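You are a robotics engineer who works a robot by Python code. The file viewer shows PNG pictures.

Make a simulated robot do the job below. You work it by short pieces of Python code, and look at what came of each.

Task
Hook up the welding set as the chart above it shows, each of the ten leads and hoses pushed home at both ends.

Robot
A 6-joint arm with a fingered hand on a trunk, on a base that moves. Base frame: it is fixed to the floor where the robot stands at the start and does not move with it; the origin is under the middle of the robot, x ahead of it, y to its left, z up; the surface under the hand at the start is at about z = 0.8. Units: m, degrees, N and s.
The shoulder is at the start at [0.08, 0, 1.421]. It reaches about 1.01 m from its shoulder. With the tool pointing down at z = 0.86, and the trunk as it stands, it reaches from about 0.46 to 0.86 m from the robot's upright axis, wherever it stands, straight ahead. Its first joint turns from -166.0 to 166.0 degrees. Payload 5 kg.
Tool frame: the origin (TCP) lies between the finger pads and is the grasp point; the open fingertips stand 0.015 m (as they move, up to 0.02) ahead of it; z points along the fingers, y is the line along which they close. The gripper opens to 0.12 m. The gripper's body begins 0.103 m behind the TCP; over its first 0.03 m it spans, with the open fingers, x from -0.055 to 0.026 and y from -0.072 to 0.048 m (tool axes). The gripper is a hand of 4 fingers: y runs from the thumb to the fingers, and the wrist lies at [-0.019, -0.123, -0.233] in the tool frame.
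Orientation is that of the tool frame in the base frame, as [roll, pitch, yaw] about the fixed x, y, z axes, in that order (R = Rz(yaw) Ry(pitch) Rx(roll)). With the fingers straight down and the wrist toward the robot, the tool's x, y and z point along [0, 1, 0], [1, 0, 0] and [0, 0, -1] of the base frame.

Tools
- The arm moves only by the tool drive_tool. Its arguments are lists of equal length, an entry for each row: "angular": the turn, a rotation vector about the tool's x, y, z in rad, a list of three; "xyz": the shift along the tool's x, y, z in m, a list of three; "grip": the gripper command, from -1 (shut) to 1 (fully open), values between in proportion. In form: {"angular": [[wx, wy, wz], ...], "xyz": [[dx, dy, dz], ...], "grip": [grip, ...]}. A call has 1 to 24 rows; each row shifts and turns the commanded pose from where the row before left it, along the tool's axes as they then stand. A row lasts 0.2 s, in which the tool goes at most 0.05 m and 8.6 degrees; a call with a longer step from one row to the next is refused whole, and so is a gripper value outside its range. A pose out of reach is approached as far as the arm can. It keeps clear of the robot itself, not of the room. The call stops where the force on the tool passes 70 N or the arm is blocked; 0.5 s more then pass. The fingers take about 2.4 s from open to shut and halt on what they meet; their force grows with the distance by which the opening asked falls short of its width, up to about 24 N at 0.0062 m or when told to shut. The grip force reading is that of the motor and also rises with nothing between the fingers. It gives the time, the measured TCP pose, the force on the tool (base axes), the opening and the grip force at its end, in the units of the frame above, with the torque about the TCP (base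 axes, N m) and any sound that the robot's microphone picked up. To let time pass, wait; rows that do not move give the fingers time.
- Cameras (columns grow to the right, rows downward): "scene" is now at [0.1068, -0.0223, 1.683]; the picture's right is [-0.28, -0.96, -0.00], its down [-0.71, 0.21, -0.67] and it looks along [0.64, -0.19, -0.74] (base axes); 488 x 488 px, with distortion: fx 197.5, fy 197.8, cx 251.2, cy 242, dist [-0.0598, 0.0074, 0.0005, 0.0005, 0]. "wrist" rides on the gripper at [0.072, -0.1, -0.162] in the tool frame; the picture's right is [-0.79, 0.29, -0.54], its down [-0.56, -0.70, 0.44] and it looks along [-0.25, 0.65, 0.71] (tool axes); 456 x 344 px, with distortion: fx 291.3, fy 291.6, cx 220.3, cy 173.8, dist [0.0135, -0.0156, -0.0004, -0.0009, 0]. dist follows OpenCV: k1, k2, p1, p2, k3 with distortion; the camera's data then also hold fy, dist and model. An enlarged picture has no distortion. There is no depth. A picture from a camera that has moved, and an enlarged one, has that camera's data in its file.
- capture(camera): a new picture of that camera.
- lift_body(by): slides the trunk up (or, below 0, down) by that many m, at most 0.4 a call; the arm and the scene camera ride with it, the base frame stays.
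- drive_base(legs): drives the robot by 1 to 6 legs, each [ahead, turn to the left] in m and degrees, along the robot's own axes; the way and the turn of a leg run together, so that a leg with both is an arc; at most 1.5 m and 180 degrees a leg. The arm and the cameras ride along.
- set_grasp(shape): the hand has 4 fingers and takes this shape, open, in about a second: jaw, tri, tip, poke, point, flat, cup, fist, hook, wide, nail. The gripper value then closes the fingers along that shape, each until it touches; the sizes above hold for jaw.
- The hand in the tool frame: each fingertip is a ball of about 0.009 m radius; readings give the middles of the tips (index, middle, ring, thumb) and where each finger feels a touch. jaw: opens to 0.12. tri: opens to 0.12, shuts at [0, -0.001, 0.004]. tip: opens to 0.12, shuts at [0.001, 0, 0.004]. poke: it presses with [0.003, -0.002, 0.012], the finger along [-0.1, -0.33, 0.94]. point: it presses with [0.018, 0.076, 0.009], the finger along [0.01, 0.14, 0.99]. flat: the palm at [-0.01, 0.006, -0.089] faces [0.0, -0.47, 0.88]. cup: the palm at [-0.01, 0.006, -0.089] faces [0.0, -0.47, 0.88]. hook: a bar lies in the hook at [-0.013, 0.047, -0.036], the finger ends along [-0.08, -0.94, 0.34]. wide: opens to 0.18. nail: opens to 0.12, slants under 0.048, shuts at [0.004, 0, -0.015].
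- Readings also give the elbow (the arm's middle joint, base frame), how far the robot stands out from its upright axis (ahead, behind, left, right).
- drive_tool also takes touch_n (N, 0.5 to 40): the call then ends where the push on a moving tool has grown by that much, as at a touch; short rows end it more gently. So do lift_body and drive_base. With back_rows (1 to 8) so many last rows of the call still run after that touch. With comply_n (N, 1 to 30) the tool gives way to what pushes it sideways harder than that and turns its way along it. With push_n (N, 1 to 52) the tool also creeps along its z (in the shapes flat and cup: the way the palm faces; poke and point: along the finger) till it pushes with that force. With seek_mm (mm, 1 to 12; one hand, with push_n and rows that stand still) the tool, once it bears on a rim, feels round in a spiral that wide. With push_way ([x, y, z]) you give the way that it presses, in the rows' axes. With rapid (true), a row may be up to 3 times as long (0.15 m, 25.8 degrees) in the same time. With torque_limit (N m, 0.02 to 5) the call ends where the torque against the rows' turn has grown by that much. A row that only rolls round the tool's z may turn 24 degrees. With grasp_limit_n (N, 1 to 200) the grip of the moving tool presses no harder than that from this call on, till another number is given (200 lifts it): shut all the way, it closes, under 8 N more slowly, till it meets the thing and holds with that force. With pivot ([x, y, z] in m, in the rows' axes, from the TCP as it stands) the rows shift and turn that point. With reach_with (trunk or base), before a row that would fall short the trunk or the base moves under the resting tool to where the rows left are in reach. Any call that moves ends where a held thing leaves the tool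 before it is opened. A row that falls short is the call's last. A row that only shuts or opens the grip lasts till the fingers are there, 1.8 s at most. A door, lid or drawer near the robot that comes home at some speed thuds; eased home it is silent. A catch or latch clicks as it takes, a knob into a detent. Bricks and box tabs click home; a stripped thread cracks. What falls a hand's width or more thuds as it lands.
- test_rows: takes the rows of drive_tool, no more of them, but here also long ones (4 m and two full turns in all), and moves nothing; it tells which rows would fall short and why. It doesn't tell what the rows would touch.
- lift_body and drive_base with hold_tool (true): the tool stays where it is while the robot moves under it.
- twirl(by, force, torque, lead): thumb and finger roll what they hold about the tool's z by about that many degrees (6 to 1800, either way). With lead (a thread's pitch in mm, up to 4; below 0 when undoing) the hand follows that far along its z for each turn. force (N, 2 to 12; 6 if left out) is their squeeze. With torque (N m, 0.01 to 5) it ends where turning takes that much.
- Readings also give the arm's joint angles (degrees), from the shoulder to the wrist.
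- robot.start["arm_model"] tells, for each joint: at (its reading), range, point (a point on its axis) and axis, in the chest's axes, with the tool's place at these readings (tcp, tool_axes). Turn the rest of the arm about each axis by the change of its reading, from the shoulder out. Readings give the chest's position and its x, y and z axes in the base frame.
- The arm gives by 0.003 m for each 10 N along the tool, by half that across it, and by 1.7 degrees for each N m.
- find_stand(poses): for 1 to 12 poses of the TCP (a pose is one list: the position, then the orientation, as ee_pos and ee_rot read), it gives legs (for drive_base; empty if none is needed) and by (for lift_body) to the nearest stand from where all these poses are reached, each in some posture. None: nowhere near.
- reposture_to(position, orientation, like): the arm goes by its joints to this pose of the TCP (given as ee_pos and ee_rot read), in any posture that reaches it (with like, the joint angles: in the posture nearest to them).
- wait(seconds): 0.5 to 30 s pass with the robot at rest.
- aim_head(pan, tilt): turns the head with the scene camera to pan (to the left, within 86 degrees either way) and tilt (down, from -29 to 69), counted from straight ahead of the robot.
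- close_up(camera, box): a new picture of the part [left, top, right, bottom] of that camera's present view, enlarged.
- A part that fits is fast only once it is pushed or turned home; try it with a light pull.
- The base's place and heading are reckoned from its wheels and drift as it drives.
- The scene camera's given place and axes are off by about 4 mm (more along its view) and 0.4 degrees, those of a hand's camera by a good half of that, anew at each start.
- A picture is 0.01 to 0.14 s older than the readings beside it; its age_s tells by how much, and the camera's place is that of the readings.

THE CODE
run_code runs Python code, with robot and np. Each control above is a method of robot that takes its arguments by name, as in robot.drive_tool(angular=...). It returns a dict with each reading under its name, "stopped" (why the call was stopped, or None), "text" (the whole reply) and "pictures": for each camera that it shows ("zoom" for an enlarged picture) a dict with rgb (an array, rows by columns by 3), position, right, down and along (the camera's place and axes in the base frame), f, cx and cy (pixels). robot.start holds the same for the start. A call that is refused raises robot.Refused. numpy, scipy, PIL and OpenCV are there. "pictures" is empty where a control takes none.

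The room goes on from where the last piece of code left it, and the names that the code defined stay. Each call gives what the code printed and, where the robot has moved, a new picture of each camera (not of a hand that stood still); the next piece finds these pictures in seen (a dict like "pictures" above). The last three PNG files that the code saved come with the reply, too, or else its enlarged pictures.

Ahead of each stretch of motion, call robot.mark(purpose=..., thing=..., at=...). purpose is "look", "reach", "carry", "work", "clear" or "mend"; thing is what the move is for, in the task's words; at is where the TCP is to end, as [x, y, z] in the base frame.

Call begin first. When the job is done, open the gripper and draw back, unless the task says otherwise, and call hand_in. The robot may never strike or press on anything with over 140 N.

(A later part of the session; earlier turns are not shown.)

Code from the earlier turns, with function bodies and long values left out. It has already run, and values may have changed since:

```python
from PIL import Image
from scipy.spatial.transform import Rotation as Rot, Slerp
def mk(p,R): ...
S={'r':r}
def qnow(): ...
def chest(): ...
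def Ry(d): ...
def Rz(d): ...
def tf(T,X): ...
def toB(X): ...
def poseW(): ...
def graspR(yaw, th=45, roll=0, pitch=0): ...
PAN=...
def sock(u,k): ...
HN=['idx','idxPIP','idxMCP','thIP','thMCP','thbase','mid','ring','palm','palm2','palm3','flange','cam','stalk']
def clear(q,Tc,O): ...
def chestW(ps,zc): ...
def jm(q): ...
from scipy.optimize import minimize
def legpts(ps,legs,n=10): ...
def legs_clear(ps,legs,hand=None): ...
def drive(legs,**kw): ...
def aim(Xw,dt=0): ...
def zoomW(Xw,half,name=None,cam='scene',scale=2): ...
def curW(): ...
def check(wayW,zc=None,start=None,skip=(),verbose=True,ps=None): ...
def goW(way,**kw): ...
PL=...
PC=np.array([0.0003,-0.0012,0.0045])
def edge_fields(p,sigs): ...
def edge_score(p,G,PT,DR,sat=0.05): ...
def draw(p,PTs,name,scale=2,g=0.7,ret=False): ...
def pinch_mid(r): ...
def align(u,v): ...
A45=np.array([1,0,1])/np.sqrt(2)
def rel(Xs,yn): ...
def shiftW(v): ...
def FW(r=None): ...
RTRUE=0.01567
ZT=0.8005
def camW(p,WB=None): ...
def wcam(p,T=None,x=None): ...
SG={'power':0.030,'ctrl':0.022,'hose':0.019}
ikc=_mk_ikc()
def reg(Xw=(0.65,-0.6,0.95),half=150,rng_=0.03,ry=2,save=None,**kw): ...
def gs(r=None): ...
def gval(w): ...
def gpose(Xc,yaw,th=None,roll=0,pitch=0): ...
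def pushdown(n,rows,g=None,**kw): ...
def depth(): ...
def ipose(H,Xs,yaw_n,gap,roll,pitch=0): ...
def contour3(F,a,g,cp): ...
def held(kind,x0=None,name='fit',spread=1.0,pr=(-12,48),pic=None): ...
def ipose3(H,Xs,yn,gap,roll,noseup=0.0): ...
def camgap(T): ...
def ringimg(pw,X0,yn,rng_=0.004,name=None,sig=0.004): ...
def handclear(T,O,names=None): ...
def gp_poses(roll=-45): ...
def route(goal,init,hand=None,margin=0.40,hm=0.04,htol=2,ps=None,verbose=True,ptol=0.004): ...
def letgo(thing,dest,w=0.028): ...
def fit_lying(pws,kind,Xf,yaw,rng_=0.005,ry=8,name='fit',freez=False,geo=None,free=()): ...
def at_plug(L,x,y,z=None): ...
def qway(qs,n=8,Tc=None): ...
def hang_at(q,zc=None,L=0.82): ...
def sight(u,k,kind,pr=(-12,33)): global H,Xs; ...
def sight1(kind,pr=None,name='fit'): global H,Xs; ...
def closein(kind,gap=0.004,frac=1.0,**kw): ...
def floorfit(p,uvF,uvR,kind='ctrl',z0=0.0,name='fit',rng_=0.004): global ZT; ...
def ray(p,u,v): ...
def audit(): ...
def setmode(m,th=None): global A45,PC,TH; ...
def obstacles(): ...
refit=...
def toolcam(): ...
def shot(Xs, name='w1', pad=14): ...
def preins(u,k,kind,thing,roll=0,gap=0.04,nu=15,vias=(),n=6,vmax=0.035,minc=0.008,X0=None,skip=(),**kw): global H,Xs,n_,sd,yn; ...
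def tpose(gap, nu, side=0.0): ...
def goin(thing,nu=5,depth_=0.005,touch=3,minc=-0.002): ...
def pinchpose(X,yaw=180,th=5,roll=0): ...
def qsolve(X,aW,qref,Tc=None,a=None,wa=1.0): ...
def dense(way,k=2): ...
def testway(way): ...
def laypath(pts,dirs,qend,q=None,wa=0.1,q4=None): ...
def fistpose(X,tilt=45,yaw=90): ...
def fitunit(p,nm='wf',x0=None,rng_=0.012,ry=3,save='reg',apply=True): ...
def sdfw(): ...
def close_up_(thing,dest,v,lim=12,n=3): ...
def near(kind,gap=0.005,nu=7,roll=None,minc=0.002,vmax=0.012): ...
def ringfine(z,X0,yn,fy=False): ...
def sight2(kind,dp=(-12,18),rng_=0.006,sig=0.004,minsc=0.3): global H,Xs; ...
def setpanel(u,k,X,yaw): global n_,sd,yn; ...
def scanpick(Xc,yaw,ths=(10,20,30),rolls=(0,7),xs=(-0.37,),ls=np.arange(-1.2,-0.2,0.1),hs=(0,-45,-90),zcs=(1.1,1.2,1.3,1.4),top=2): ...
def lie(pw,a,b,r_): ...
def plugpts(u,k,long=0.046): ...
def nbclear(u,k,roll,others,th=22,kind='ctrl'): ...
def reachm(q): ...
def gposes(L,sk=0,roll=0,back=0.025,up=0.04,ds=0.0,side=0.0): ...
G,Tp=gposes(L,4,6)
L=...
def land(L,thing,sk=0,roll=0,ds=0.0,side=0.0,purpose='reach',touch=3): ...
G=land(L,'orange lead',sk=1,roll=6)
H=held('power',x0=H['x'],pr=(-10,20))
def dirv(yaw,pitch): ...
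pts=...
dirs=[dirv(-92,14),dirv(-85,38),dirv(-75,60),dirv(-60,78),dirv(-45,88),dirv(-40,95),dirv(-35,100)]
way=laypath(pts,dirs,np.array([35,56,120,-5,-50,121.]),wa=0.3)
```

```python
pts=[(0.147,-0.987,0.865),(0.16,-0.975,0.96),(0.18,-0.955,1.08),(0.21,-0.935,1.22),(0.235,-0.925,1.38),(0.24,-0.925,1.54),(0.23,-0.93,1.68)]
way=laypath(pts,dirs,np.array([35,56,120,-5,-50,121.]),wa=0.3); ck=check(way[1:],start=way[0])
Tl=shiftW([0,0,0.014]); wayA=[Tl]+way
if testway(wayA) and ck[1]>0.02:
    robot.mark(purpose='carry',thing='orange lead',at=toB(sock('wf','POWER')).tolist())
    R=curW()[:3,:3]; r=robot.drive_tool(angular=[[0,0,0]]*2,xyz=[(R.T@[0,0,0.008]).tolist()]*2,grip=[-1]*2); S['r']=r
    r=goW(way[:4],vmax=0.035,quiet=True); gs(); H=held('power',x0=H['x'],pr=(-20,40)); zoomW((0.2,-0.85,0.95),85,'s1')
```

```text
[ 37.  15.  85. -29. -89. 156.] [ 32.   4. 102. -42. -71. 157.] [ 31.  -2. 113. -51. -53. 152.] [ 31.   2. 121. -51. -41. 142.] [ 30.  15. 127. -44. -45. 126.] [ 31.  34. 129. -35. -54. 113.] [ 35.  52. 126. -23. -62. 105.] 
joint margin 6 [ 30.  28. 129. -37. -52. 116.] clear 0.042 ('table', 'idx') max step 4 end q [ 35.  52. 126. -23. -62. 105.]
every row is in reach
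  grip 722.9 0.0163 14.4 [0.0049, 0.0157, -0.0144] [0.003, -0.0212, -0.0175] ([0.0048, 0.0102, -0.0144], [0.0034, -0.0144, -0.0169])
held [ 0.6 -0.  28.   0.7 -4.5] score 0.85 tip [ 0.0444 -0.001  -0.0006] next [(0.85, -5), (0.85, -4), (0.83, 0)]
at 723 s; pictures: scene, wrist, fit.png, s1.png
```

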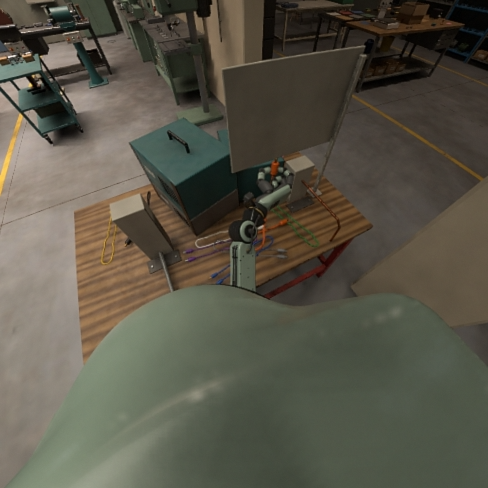

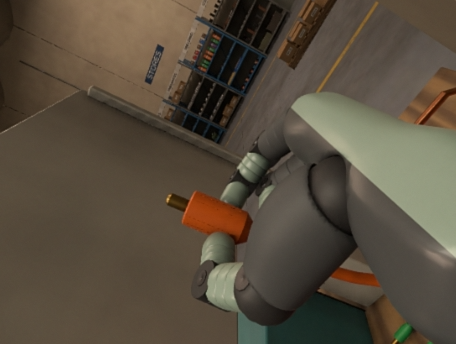

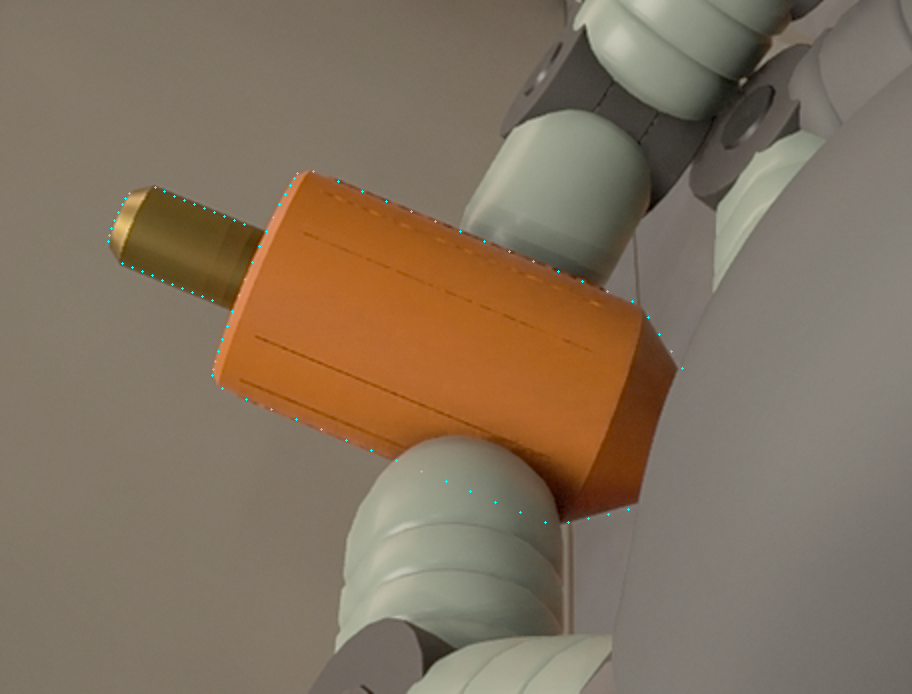

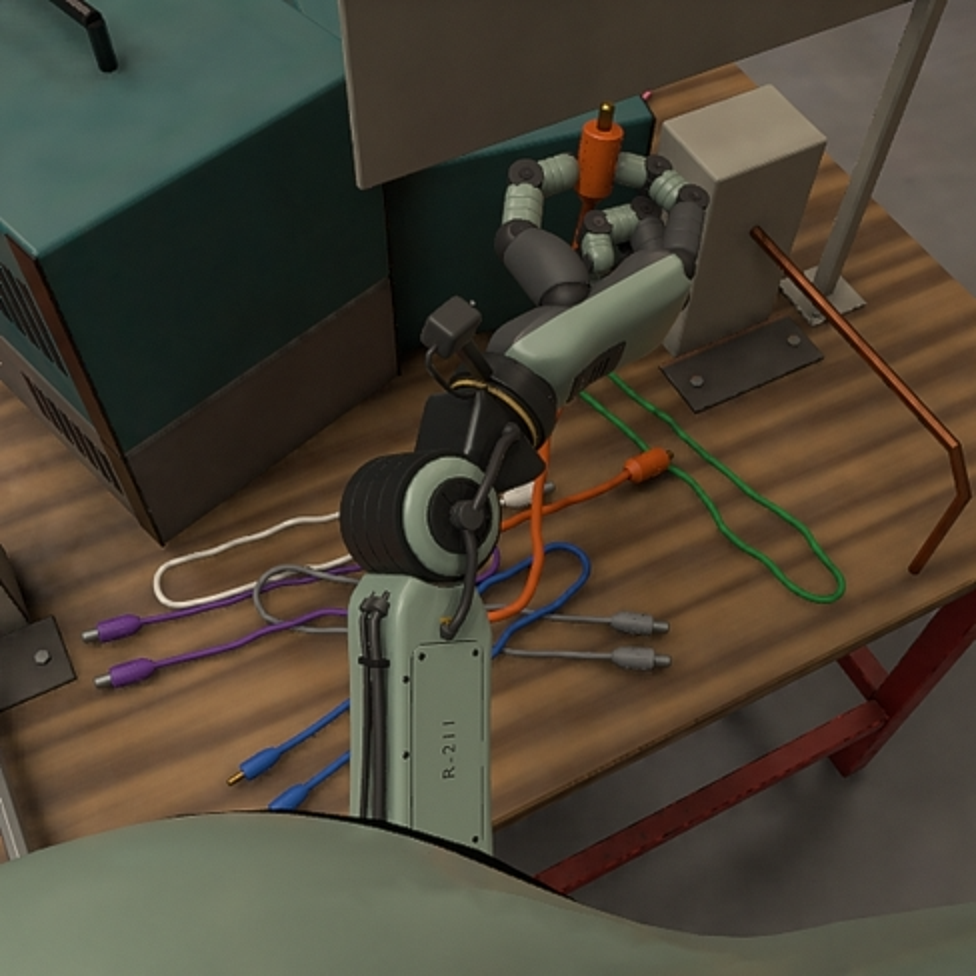

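```python
r=goW(way[4:],vmax=0.035,quiet=True); gs(); H=held('power',x0=H['x'],pr=(-20,20),name=None); zoomW((0.2,-0.85,0.95),85,'s1')
```

```text
grip 726.5 0.0163 13.4 [0.0049, 0.0157, -0.0144] [0.0015, -0.0214, -0.017] ([0.0055, 0.0103, -0.0138], [0.0031, -0.0141, -0.017])
held [ 0.9 -0.5 27.3 -1.  -5.2] score 0.82 tip [ 0.0435 -0.0017  0.0004] next [(0.8, 2), (0.74, -7)]
at 728 s; pictures: scene, wrist, s1.png
```

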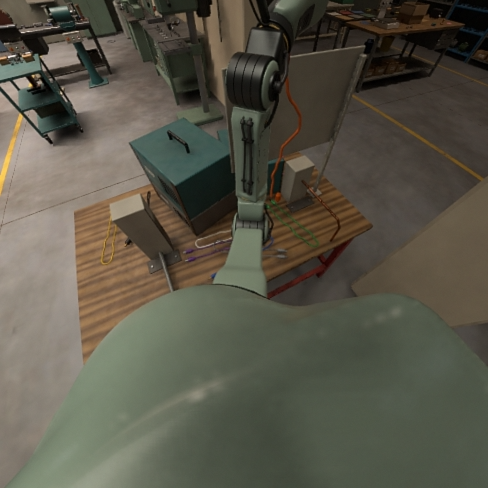

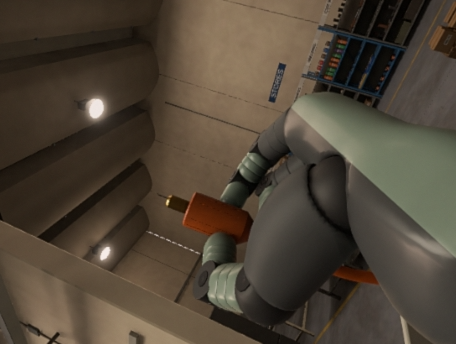

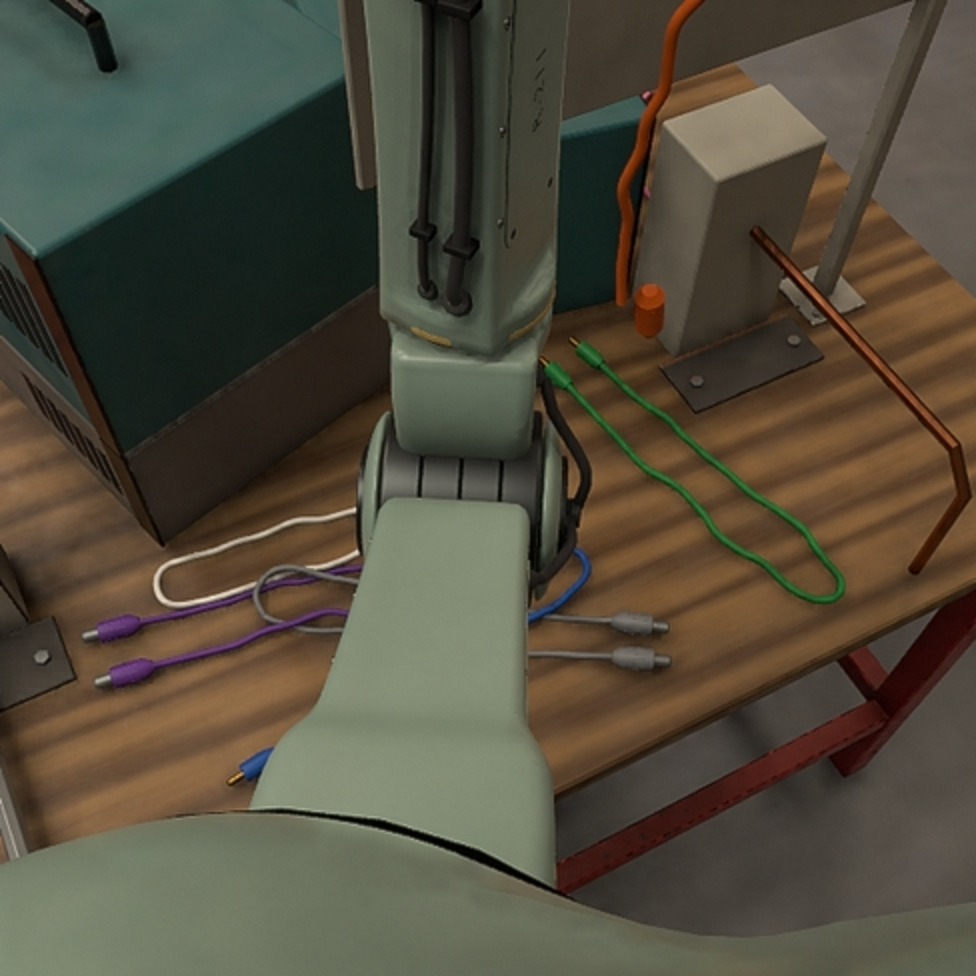

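```python
ims=[]
for i in range(4):
    z=zoomW((0.23,-0.93,1.05),55); ims.append(z['rgb']); 
Image.fromarray(np.vstack([np.hstack(ims[:2]),np.hstack(ims[2:])])).save('c.png')
```

```text
at 731 s; pictures: c.png
```

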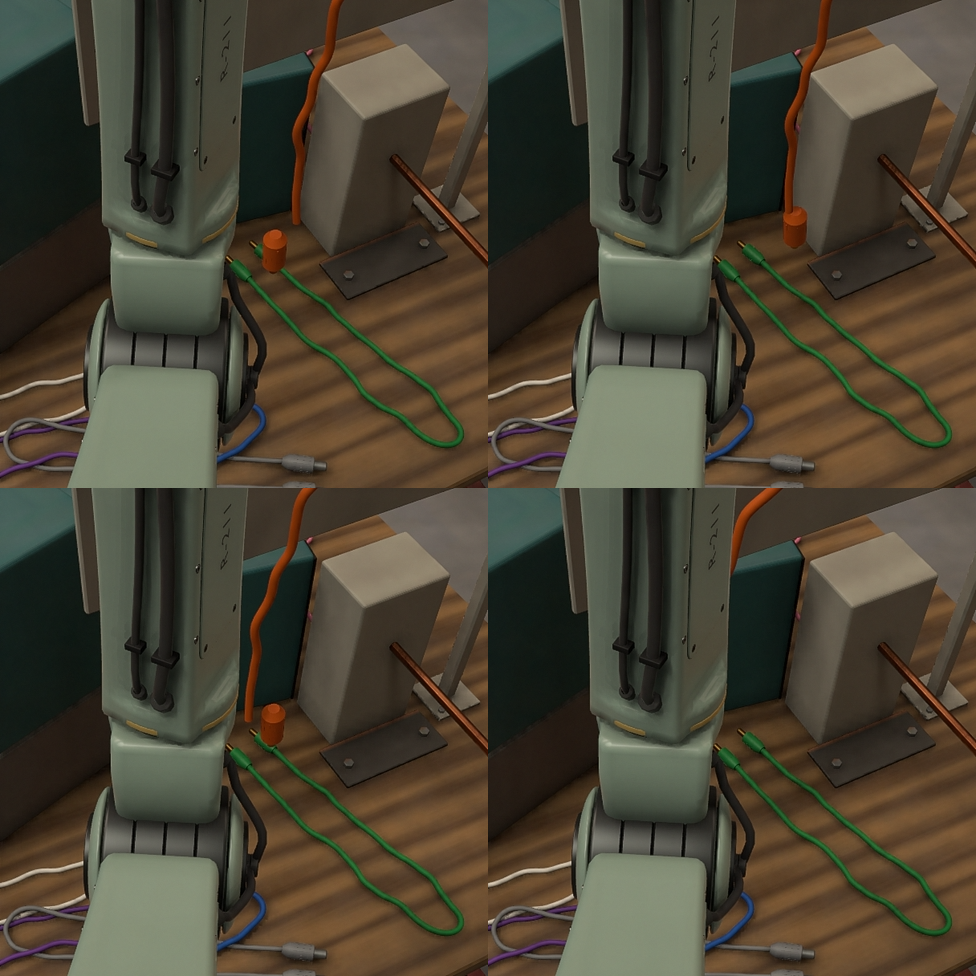

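```python
def insposes(H,u,k,roll,nu=4): return [ipose3(H,sock(u,k),PAN[u]['yaw'],g,roll,n) for g,n in ((0.04,nu+6),(0.005,nu),(-0.015,0))]
def standscan(posesets,xs,ls,hs,zcs,top=5,armc=0.03):
    O=obstacles(); res=[]
    for x in xs:
        for l in ls:
            for h in hs:
                for zc in zcs:
                    Tc=chestW(np.array([x,l,h]),zc); Ci=np.linalg.inv(Tc); qs=[ikc(Ci@T) for T in posesets]
                    if any(q is None for q in qs): continue
                    m=min(min(jm(q),abs(q[4])+5,reachm(q)*1000) for q in qs); res.append((m,x,l,h,zc,qs,Tc))
    res.sort(key=lambda t:-t[0]); n=0
    for m,x,l,h,zc,qs,Tc in res:
        c=min(clear(q,Tc,O)[3][:,len(HN):].min() for q in qs)
        if c<armc: continue
        print('m %.0f'%m,np.round([x,l,h,zc],2),'armclear %.2f'%c,[q.round(0).astype(int).tolist() for q in qs[1::3]]); n+=1
        if n>=top: break
for roll in (90,75):
    print(roll); standscan(insposes(H,'wf','POWER',roll),(1.35,1.42,1.5),np.arange(-1.2,0.1,0.1),(-90,),(1.1,1.2,1.3,1.43),top=4)
    standscan(insposes(H,'ps','PLUS',roll),(1.35,1.42,1.5),np.arange(-1.2,0.3,0.1),(-90,),(1.1,1.2,1.3,1.43),top=4)
    print(' both'); standscan(insposes(H,'wf','POWER',roll)+insposes(H,'ps','PLUS',roll),(1.35,1.42,1.5),np.arange(-1.2,0.3,0.1),(-90,),(1.1,1.2,1.3,1.43),top=4)
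```

```text
90
m 34 [  1.5   -0.8  -90.     1.43] armclear 0.11 [[95, 11, 92, 46, -75, 120]]
m 32 [  1.5   -0.7  -90.     1.43] armclear 0.11 [[82, 11, 91, 40, -67, 129]]
m 29 [  1.5   -0.9  -90.     1.43] armclear 0.11 [[107, 13, 88, 50, -84, 111]]
m 24 [  1.42  -0.9  -90.     1.43] armclear 0.11 [[110, 3, 102, 51, -88, 111]]
m 40 [  1.42  -0.2  -90.     1.43] armclear 0.06 [[65, 24, 79, 44, -74, 122]]
m 35 [  1.5   -0.3  -90.     1.43] armclear 0.06 [[78, 31, 67, 49, -79, 110]]
m 35 [  1.42  -0.1  -90.     1.43] armclear 0.06 [[57, 32, 66, 41, -64, 125]]
m 33 [  1.35  -0.2  -90.     1.43] armclear 0.06 [[62, 15, 93, 42, -75, 128]]
 both
m 14 [  1.5   -0.6  -90.     1.43] armclear 0.06 [[70, 14, 87, 33, -59, 139], [107, 33, 63, 53, -101, 91]]
m 9 [  1.5   -0.5  -90.     1.43] armclear 0.06 [[60, 21, 77, 26, -51, 148], [97, 30, 70, 53, -95, 99]]
m 9 [  1.5   -0.7  -90.     1.43] armclear 0.06 [[82, 11, 91, 40, -67, 129], [116, 41, 50, 52, -105, 81]]
m 7 [  1.42  -0.6  -90.     1.43] armclear 0.06 [[66, 4, 100, 29, -60, 145], [110, 21, 83, 55, -108, 96]]
75
m 30 [  1.5   -0.8  -90.     1.43] armclear 0.12 [[90, 12, 97, 29, -82, 125]]
m 27 [  1.5   -0.7  -90.     1.43] armclear 0.12 [[78, 14, 95, 23, -76, 136]]
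m 25 [  1.5   -0.9  -90.     1.43] armclear 0.12 [[102, 14, 95, 34, -88, 115]]
m 21 [  1.5   -1.   -90.     1.43] armclear 0.12 [[113, 18, 89, 37, -92, 105]]
m 38 [  1.5   -0.2  -90.     1.43] armclear 0.06 [[65, 38, 63, 30, -75, 120]]
m 33 [  1.42  -0.2  -90.     1.43] armclear 0.06 [[61, 26, 83, 28, -81, 127]]
m 31 [  1.5   -0.3  -90.     1.43] armclear 0.06 [[74, 32, 74, 33, -84, 115]]
m 31 [  1.5  -0.1 -90.    1.3] armclear 0.06 [[57, 50, 61, 26, -81, 132]]
 both
m 13 [  1.5   -0.6  -90.     1.43] armclear 0.06 [[66, 18, 89, 17, -71, 146], [104, 31, 75, 40, -102, 93]]
m 10 [  1.5   -0.7  -90.     1.43] armclear 0.06 [[78, 14, 95, 23, -76, 136], [113, 36, 67, 40, -105, 83]]
m 8 [  1.5   -0.8  -90.     1.43] armclear 0.06 [[90, 12, 97, 29, -82, 125], [121, 45, 50, 39, -104, 72]]
m 6 [  1.5   -0.5  -90.     1.43] armclear 0.06 [[57, 25, 78, 11, -65, 154], [94, 28, 79, 39, -97, 101]]
at 731 s; pictures: none, as the robot has not moved
```

```python
ps=poseW(); Lg=[[-0.35,86.6],[0.77,0],[0.83,-90],[0.97,0]]; print(legpts(ps,Lg,1),legs_clear(ps,Lg,hang_at(qnow())))
robot.mark(purpose='carry',thing='orange lead to WIRE FEEDER POWER',at=toB(sock('wf','POWER')).tolist())
drive(Lg); gs(); aim((0.7,-0.6,0.85)); reg((0.65,-0.5,0.9),half=120,rng_=0.07,ry=4,save='reg')
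```

```text
[[-0.5554 -0.8091 89.9922]
 [-0.5553 -0.0391 89.9922]
 [-0.0268  0.4892 -0.0078]
 [ 0.9432  0.4891 -0.0078]] (np.float64(0.3664426132926288), np.float64(0.00928773597661435))
stopped: None | time_s: 757.1 | ee_pos: [2.0839, 0.1857, 1.6849] | force: [0.6, -0.2, -1.4] | robot x, y, heading: [1.7776, 0.7928, -28.2]
  W [ 0.921   0.4687 -1.5078]
  grip 757.1 0.0163 14.7 [0.0049, 0.0152, -0.0133] [0.0028, -0.0214, -0.0155] ([0.0051, 0.0092, -0.0134], [0.0028, -0.014, -0.0172])
register [0.0009 0.0481 2.3296] score 0.671
  at [0.9182 0.5153 0.9218]
at 759 s; pictures: scene, wrist, reg.png
```

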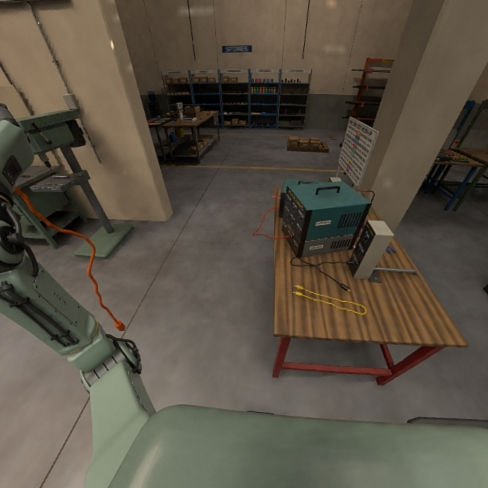

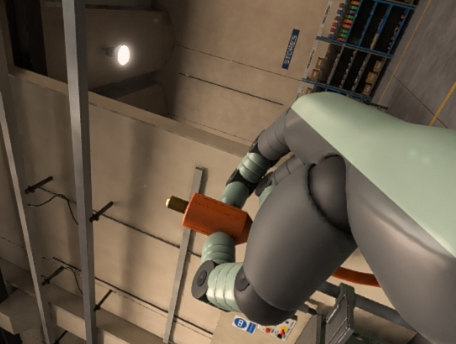

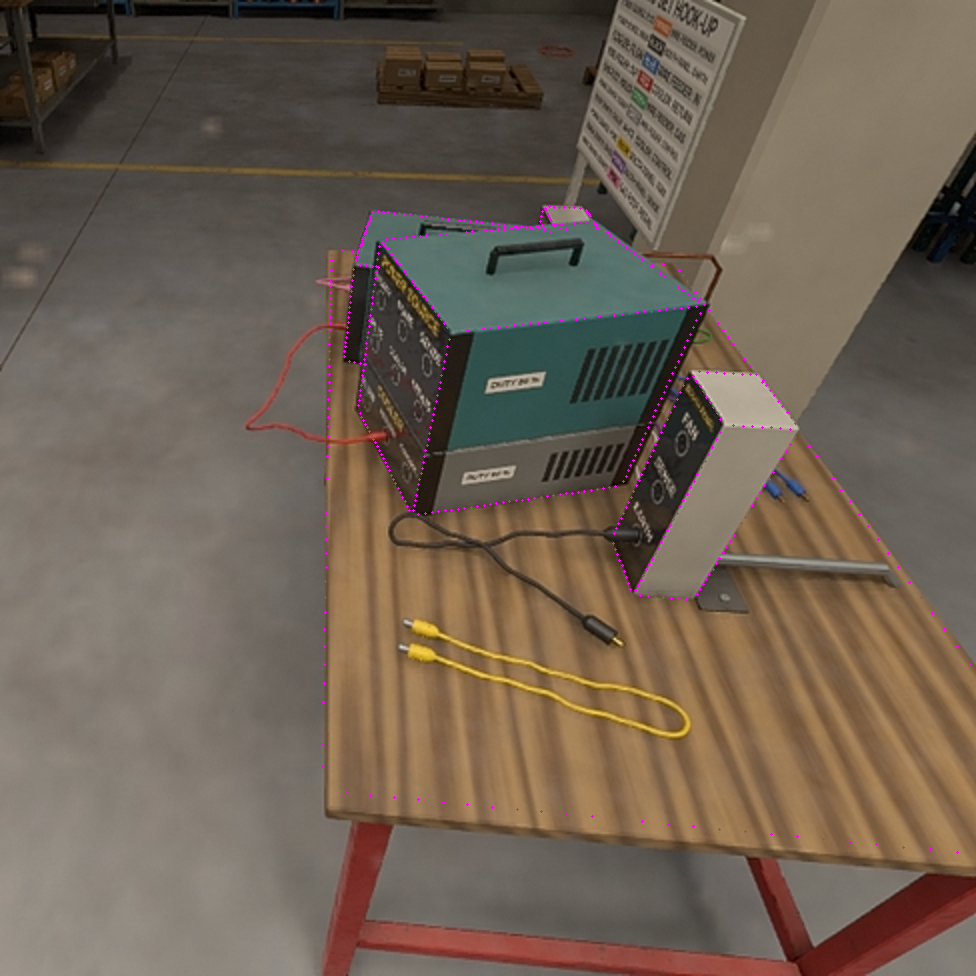

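```python
ps=poseW(); Lg=[[0.915,-90.9],[0.515,0]]; print(legpts(ps,Lg,1),legs_clear(ps,Lg,hang_at(qnow())))
drive(Lg); gs(); aim((0.85,-0.85,0.9)); reg((0.7,-0.8,0.95),half=110,rng_=0.05,ry=3,save='reg'); H=held('power',x0=H['x'],pr=(-20,20),name='fit')
```

```text
[[  1.5042  -0.0611 -89.9782]
 [  1.5044  -0.5761 -89.9782]] (np.float64(0.5201210338767269), np.float64(0.1437492920897232))
stopped: None | time_s: 777.1 | ee_pos: [1.1578, -0.7352, 1.6865] | force: [0.6, 0.4, -1.8] | robot x, y, heading: [1.768, -0.4441, -119.5]
  W [  1.5103  -0.5709 -90.4782]
  grip 777.1 0.0167 13.8 [0.0036, 0.0161, -0.0155] [0.0021, -0.0211, -0.0177] ([0.0048, 0.0097, -0.0143], [0.0027, -0.0132, -0.0164])
register [ 0.0138 -0.0215  0.4589] score 0.699
  at [  1.5237  -0.5918 -90.0193]
held [ 0.1 -0.6 27.1  0.2 -7.9] score 0.78 tip [ 0.0423 -0.002   0.0014] next [(0.78, -8), (0.71, -14)]
at 781 s; pictures: scene, wrist, reg.png, fit.png
```

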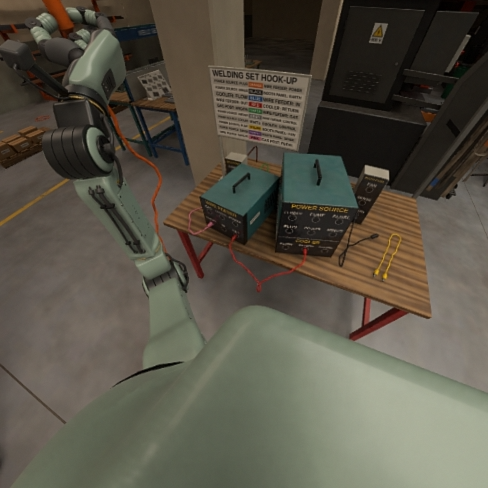

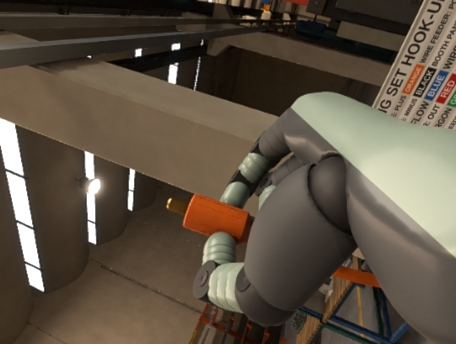

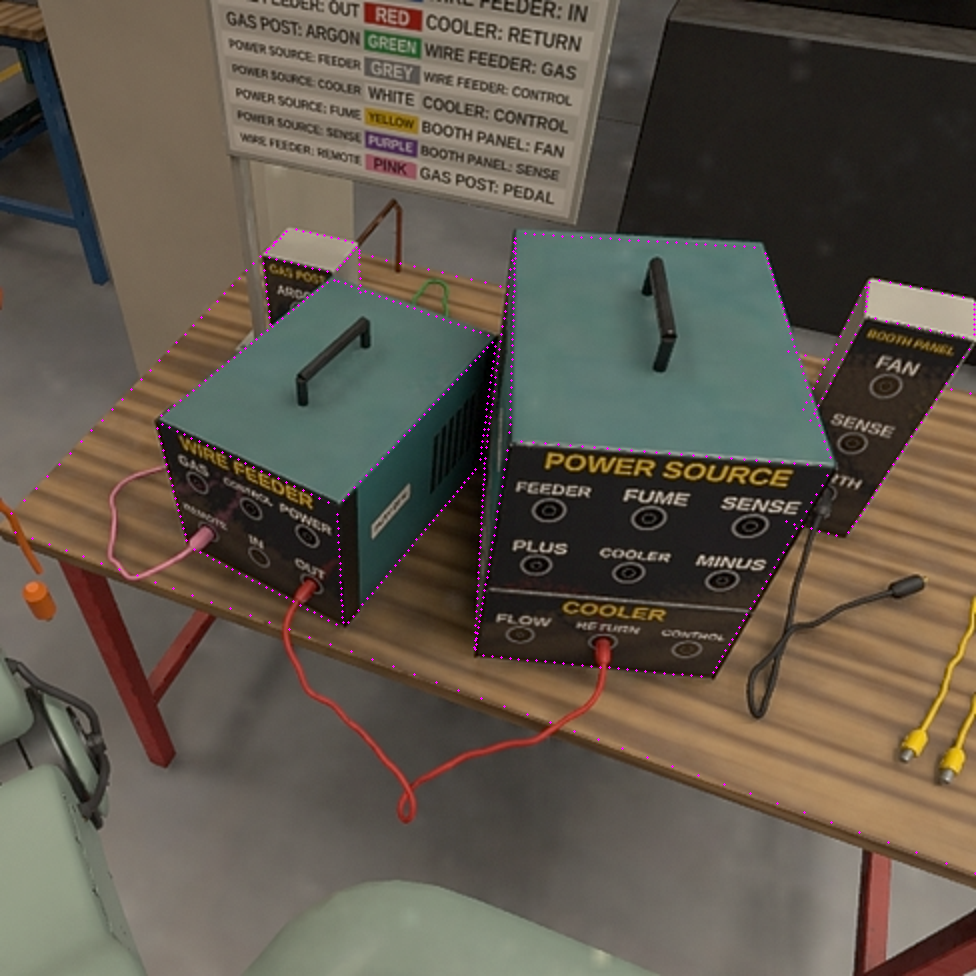

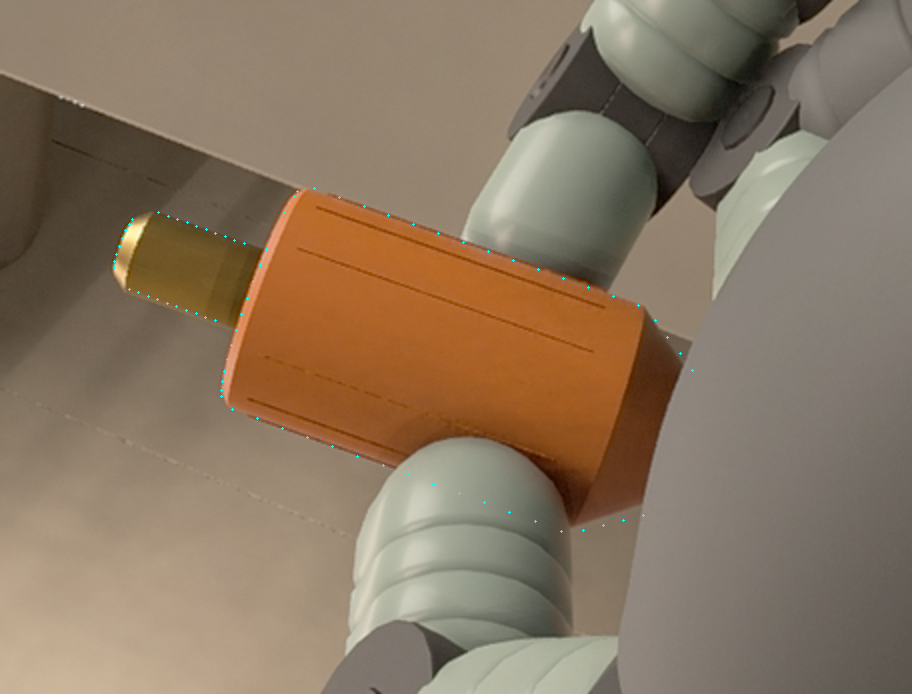

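```python
def Rheld(psi,roll,beta): return graspR(psi,TH,roll,beta)@align(H['a'],A45)
def curUV():
    R=curW()[:3,:3]@align(A45,H['a']); a=R@A45; U=R@np.array([A45[2],0,-A45[0]]); return a,U
def side_way(X1,psi1,roll,vias,beta1=6,n=12,shape=lambda t:t):
    # from the hanging pose to a level plug, keeping the pinch line in the plug's upright plane
    Tw=curW(); a,U=curUV(); s=np.sign(roll); psi0=np.degrees(np.arctan2(U[1],U[0]))+90*s; psi0=psi1+(psi0-psi1+180)%360-180
    E=Rot.from_matrix(Tw[:3,:3]@Rheld(psi0,90*s,90).T).as_rotvec(); ctrl=np.array([tf(Tw,PC)]+[np.array(v,float) for v in vias]+[X1]); out=[]
    for t in np.linspace(0,1,n+1)[1:]:
        c=ctrl.copy()
        while len(c)>1: c=c[:-1]*(1-t)+c[1:]*t
        u=shape(t); R=Rot.from_rotvec(E*max(0,1-2.5*t)).as_matrix()@Rheld(psi0+(psi1-psi0)*min(1,1.3*t),90*s+(roll-90*s)*u,90+(beta1-90)*u); out.append(mk(c[0]-R@PC,R))
    print('psi0 %.0f'%psi0,'E',np.degrees(E).round(0)); return out
Xs=sock('wf','POWER'); yn=PAN['wf']['yaw']; n_=Rz(yn)[:,0]; sd=Rz(yn)[:,1]
way=side_way(Xs+n_*0.10+[0,-0.02,0.012],yn+180,90,[(1.06,-1.2,1.45),(1.06,-1.14,1.0)],beta1=8)
check(way); Ci=np.linalg.inv(S['WB']@chest()); print([ikc(Ci@T).round(0).astype(int).tolist() for T in way]); testway(way)
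```

```text
psi0 162 E [-3.  6. -0.]
joint margin 9 [ 34.  51. 126. -23. -62. 106.] clear 0.049 ('plug wf OUT', 'idxPIP') max step 4 end q [ 64.  11.  90.  27. -51. 138.]
[[34, 46, 126, -25, -62, 114], [34, 39, 125, -27, -62, 122], [34, 33, 124, -27, -61, 131], [35, 26, 123, -26, -60, 138], [37, 21, 120, -23, -57, 145], [39, 15, 117, -20, -53, 150], [42, 11, 113, -15, -48, 153], [45, 9, 108, -7, -44, 153], [50, 7, 103, 2, -42, 150], [54, 7, 98, 12, -42, 145], [59, 8, 94, 20, -45, 141], [64, 11, 90, 27, -51, 138]]
every row is in reach
at 784 s; pictures: scene, wrist
```

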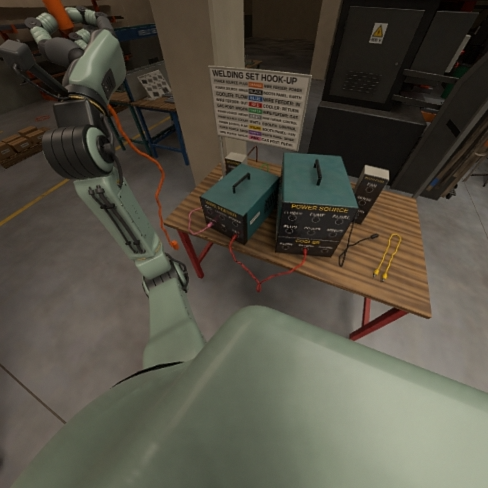

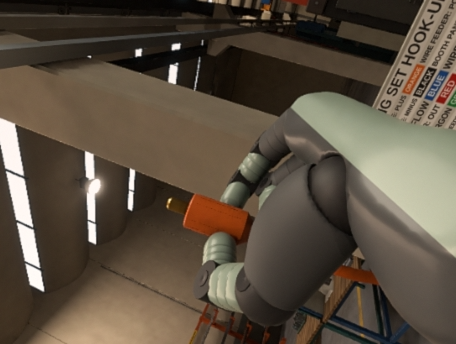

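```python
S['roll']=90; Tg=ipose3(H,Xs,yn,0.018,90,2); ck=check(way+[Tg]); print(camgap(Tg))
r=goW(way+[Tg],vmax=0.032,wmax=6,quiet=True); print(r['stopped'],r['time_s']); gs(); FW(); sight2('power',dp=(-15,15),rng_=0.008); print('  off model',(Rz(-yn)@(Xs-sock('wf','POWER'))*1000).round(1))
```

```text
joint margin 9 [ 34.  51. 126. -23. -62. 106.] clear 0.019 ('plug wf OUT', 'idxPIP') max step 4 end q [ 69.  16.  84.  32. -56. 139.]
(np.float64(0.06347814440886528), np.float64(1.051410011842623))
None 792.8
  grip 792.8 0.0148 14.0 [0.0055, 0.0164, -0.0132] [0.0019, -0.0202, -0.0167] ([0.0052, 0.011, -0.0142], [0.0041, -0.0124, -0.0158])
  F W [ 0.3  0.3 -1.7] T W [0.03  0.109 0.01 ] tips [0.0055, 0.0164, -0.0132] [0.0019, -0.0202, -0.0167]
ring [ 0.8601 -0.9958  0.9481] shift (out,side,up) mm [-0.9  2.4 -0.4] score 0.97
ringfine [ 0.8596 -0.9965  0.9477] shift (out,side,up) [-0.3 -0.8 -0.4] yaw -9.4 n 120 rms 0.20
held [ -0.4  -1.2  25.9  -7.5 -15.2] score 0.68 tip [ 0.0387 -0.0064  0.007 ] next [(0.43, -5)]
  th_eff 31
tip gap/side/up mm [17.6 -8.1  5.9] axis side/up deg [-5.3  7.5]
  off model [-1.2  1.6 -0.8]
at 793 s; pictures: scene, wrist, fit.png
```

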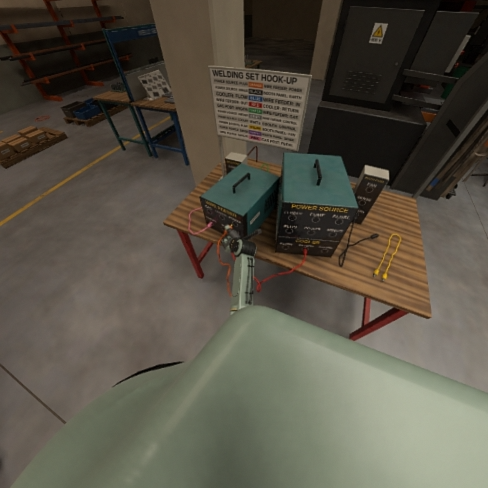

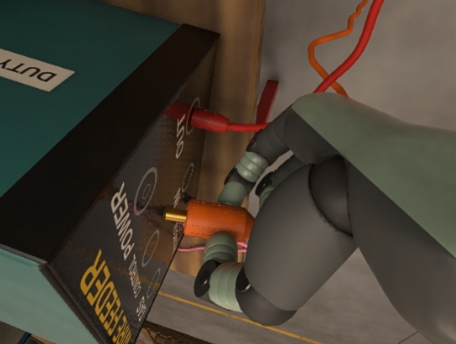

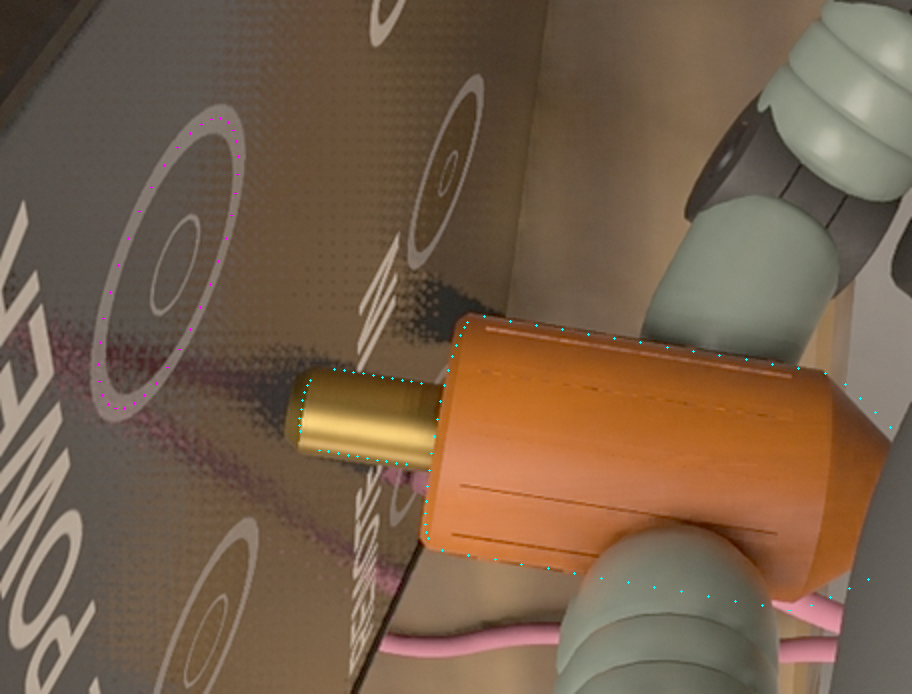

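```python
zs=zoomW(Xs+n_*0.03,41,'s1')
def held2(kind,x0,pic,name='fit',wsq=0.0001,wpos=0.004,rng=(8,10)):
    z=pic; p=wcam(z,np.eye(4)); mid=pinch_mid(S['r']); g=PL[kind]
    ft=np.array(S['r']['fingertips']); ln=ft[0]-ft[3]; ln/=np.linalg.norm(ln)
    c,s=np.cos(np.radians(TH)),np.sin(np.radians(TH)); A0=np.array([c,0,s]); Y=np.array([0,1.,0]); U=np.array([s,0,-c])
    def pose(x):
        ph=np.radians(x[4]); a=A0*np.cos(ph)+U*np.sin(ph); u_=U*np.cos(ph)-A0*np.sin(ph); a=a+Y*np.tan(np.radians(x[3])); a/=np.linalg.norm(a)
        return mid+(Y*x[0]+u_*x[1]+a*x[2])/1000,a
    k=p['f']/np.linalg.norm(p['position']-mid); GS=edge_fields(p,[max(1,k*0.0008),max(0.8,k*0.00025)])
    def cost(x,lv):
        F,a=pose(x); PT,DR,W_=contour3(F,a,g,p['position']); sq=np.degrees(a@ln)-2.5
        return -(edge_score(p,GS[lv],PT,DR,0.04)*W_).sum()/W_.sum()+wpos*(x[0]**2+x[1]**2)+wsq*sq**2
    rs=np.random.default_rng(1); out=[]
    X0=np.c_[rs.normal(0,1.5,(1200,2)),rs.normal(x0[2],1.5,1200),x0[3]+rs.uniform(-1,1,1200)*rng[0],x0[4]+rs.uniform(-1,1,1200)*rng[1]]
    for x in X0[np.argsort([cost(x,0) for x in X0])[:8]]:
        for lv,st_ in ((0,1),(1,0.4),(1,0.3)):
            r=minimize(cost,x,args=(lv,),method='Nelder-Mead',options=dict(initial_simplex=np.vstack([x,x+np.diag([.7,.7,1,2,4])*st_]),xatol=.04,fatol=3e-4,maxfev=300)); x=r.x
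        out.append((r.fun,x))
    out.sort(key=lambda t:t[0]); f,x=out[0]; F,a=pose(x); print('held2',x.round(1),'score %.2f'%-f,'tip',F+a*g['pin'],'next',[(float(round(-o[0],2)),round(o[1][3]),round(o[1][4])) for o in out[1:6]])
    if name: draw(p,[contour3(F,a,g,p['position'])[0]],name,g=0.6)
    return dict(F=F,a=a,x=x,tip=F+a*g['pin'],kind=kind,mid=mid)
z=shot(Xs); H=held2('power',H['x'],z); rel(Xs,yn)
```

```text
held2 [  0.3  -1.8  26.9 -13.4  -9.5] score 0.77 tip [ 0.0406 -0.0101  0.0042] next [(0.77, -13, -10), (0.77, -13, -9), (0.77, -14, -9), (0.77, -14, -9), (0.77, -14, -9)]
tip gap/side/up mm [17.1 -4.6  9.4] axis side/up deg [ 0.3 13.5]
at 796 s; pictures: s1.png, fit.png
```

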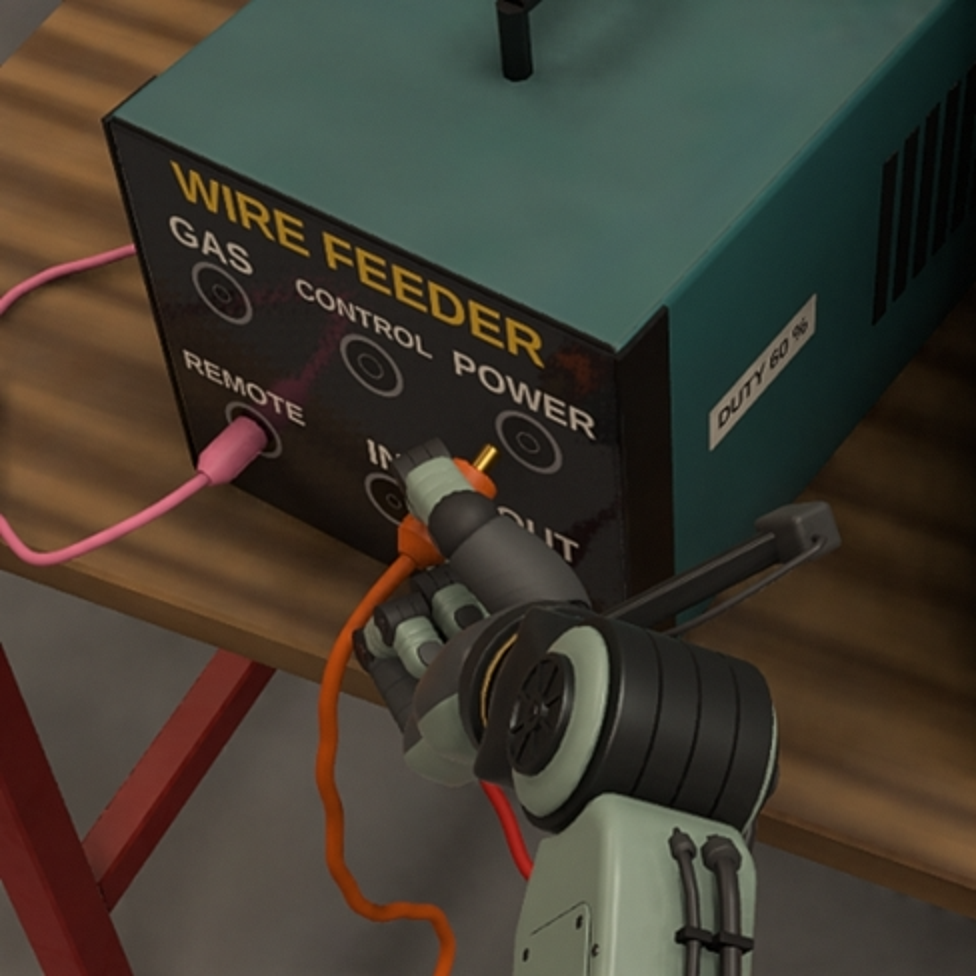

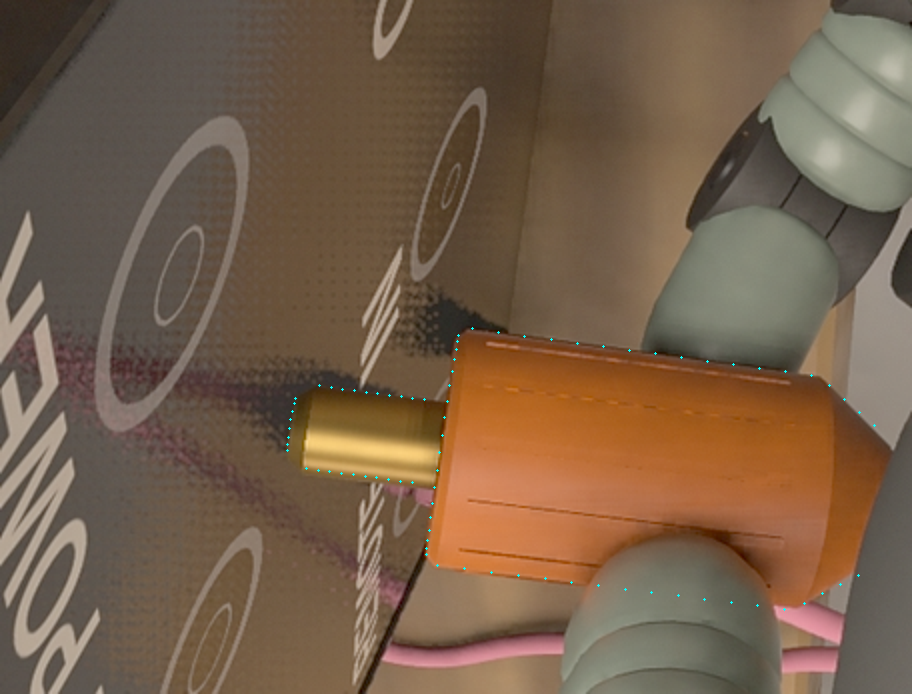

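```python
def sight2(kind,dp=(-12,18),rng_=0.006,sig=0.004,minsc=0.3,rng=(8,14)):
    global H,Xs
    z=shot(Xs); X,sc=ringimg(camW(z),Xs,yn,rng_,sig=sig)
    if sc>minsc:
        Xf=ringfine(z,X,yn,True); Xs=Xf if np.linalg.norm(Xf-X)<0.005 else X
    H=held2(kind,H['x'],z,name=None,rng=rng)
    an=np.radians(np.arange(0,360,10)); ring_=tf(np.linalg.inv(curW()),Xs+np.outer(np.cos(an),Rz(yn)[:,1])*RTRUE+np.outer(np.sin(an),[0,0,RTRUE])); p=wcam(z,np.eye(4))
    draw(p,[contour3(H['F'],H['a'],PL[kind],p['position'])[0],ring_],'fit',g=0.6); print('  th_eff %.0f'%(TH-H['x'][4])); return rel(Xs,yn)
robot.mark(purpose='work',thing='orange lead into WIRE FEEDER POWER',at=toB(ipose(H,Xs,yn,-0.015,90)[:3,3]).tolist())
t=near('power',0.0045,2)
```

```text
joint margin 25 [ 72.  22.  79.  36. -67. 147.] clear 0.020 ('plug wf OUT', 'idxPIP') max step 3 end q [ 72.  22.  79.  36. -67. 147.]
camgap 0.030
None 797.1
  grip 797.1 0.0147 14.1 [0.0055, 0.0164, -0.0132] [0.0019, -0.0202, -0.0167] ([0.0049, 0.0103, -0.0138], [0.0037, -0.0138, -0.0164])
ring [ 0.8612 -0.9948  0.9487] shift (out,side,up) mm [1.3 2.  1.1] score 0.84
ringfine [ 0.8609 -0.9956  0.9483] shift (out,side,up) [-0.2 -0.9 -0.5] yaw -9.5 n 120 rms 0.25
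held2 [  1.4  -1.5  27.2 -13.4 -10.9] score 0.81 tip [ 0.0403 -0.0102  0.0048] next [(0.81, -13, -11), (0.81, -16, -7), (0.81, -16, -7), (0.81, -13, -11), (0.81, -16, -7)]
  th_eff 27
tip gap/side/up mm [ 4.4 -0.6  0.8] axis side/up deg [0.6 0.3]
at 797 s; pictures: scene, wrist, fit.png
```

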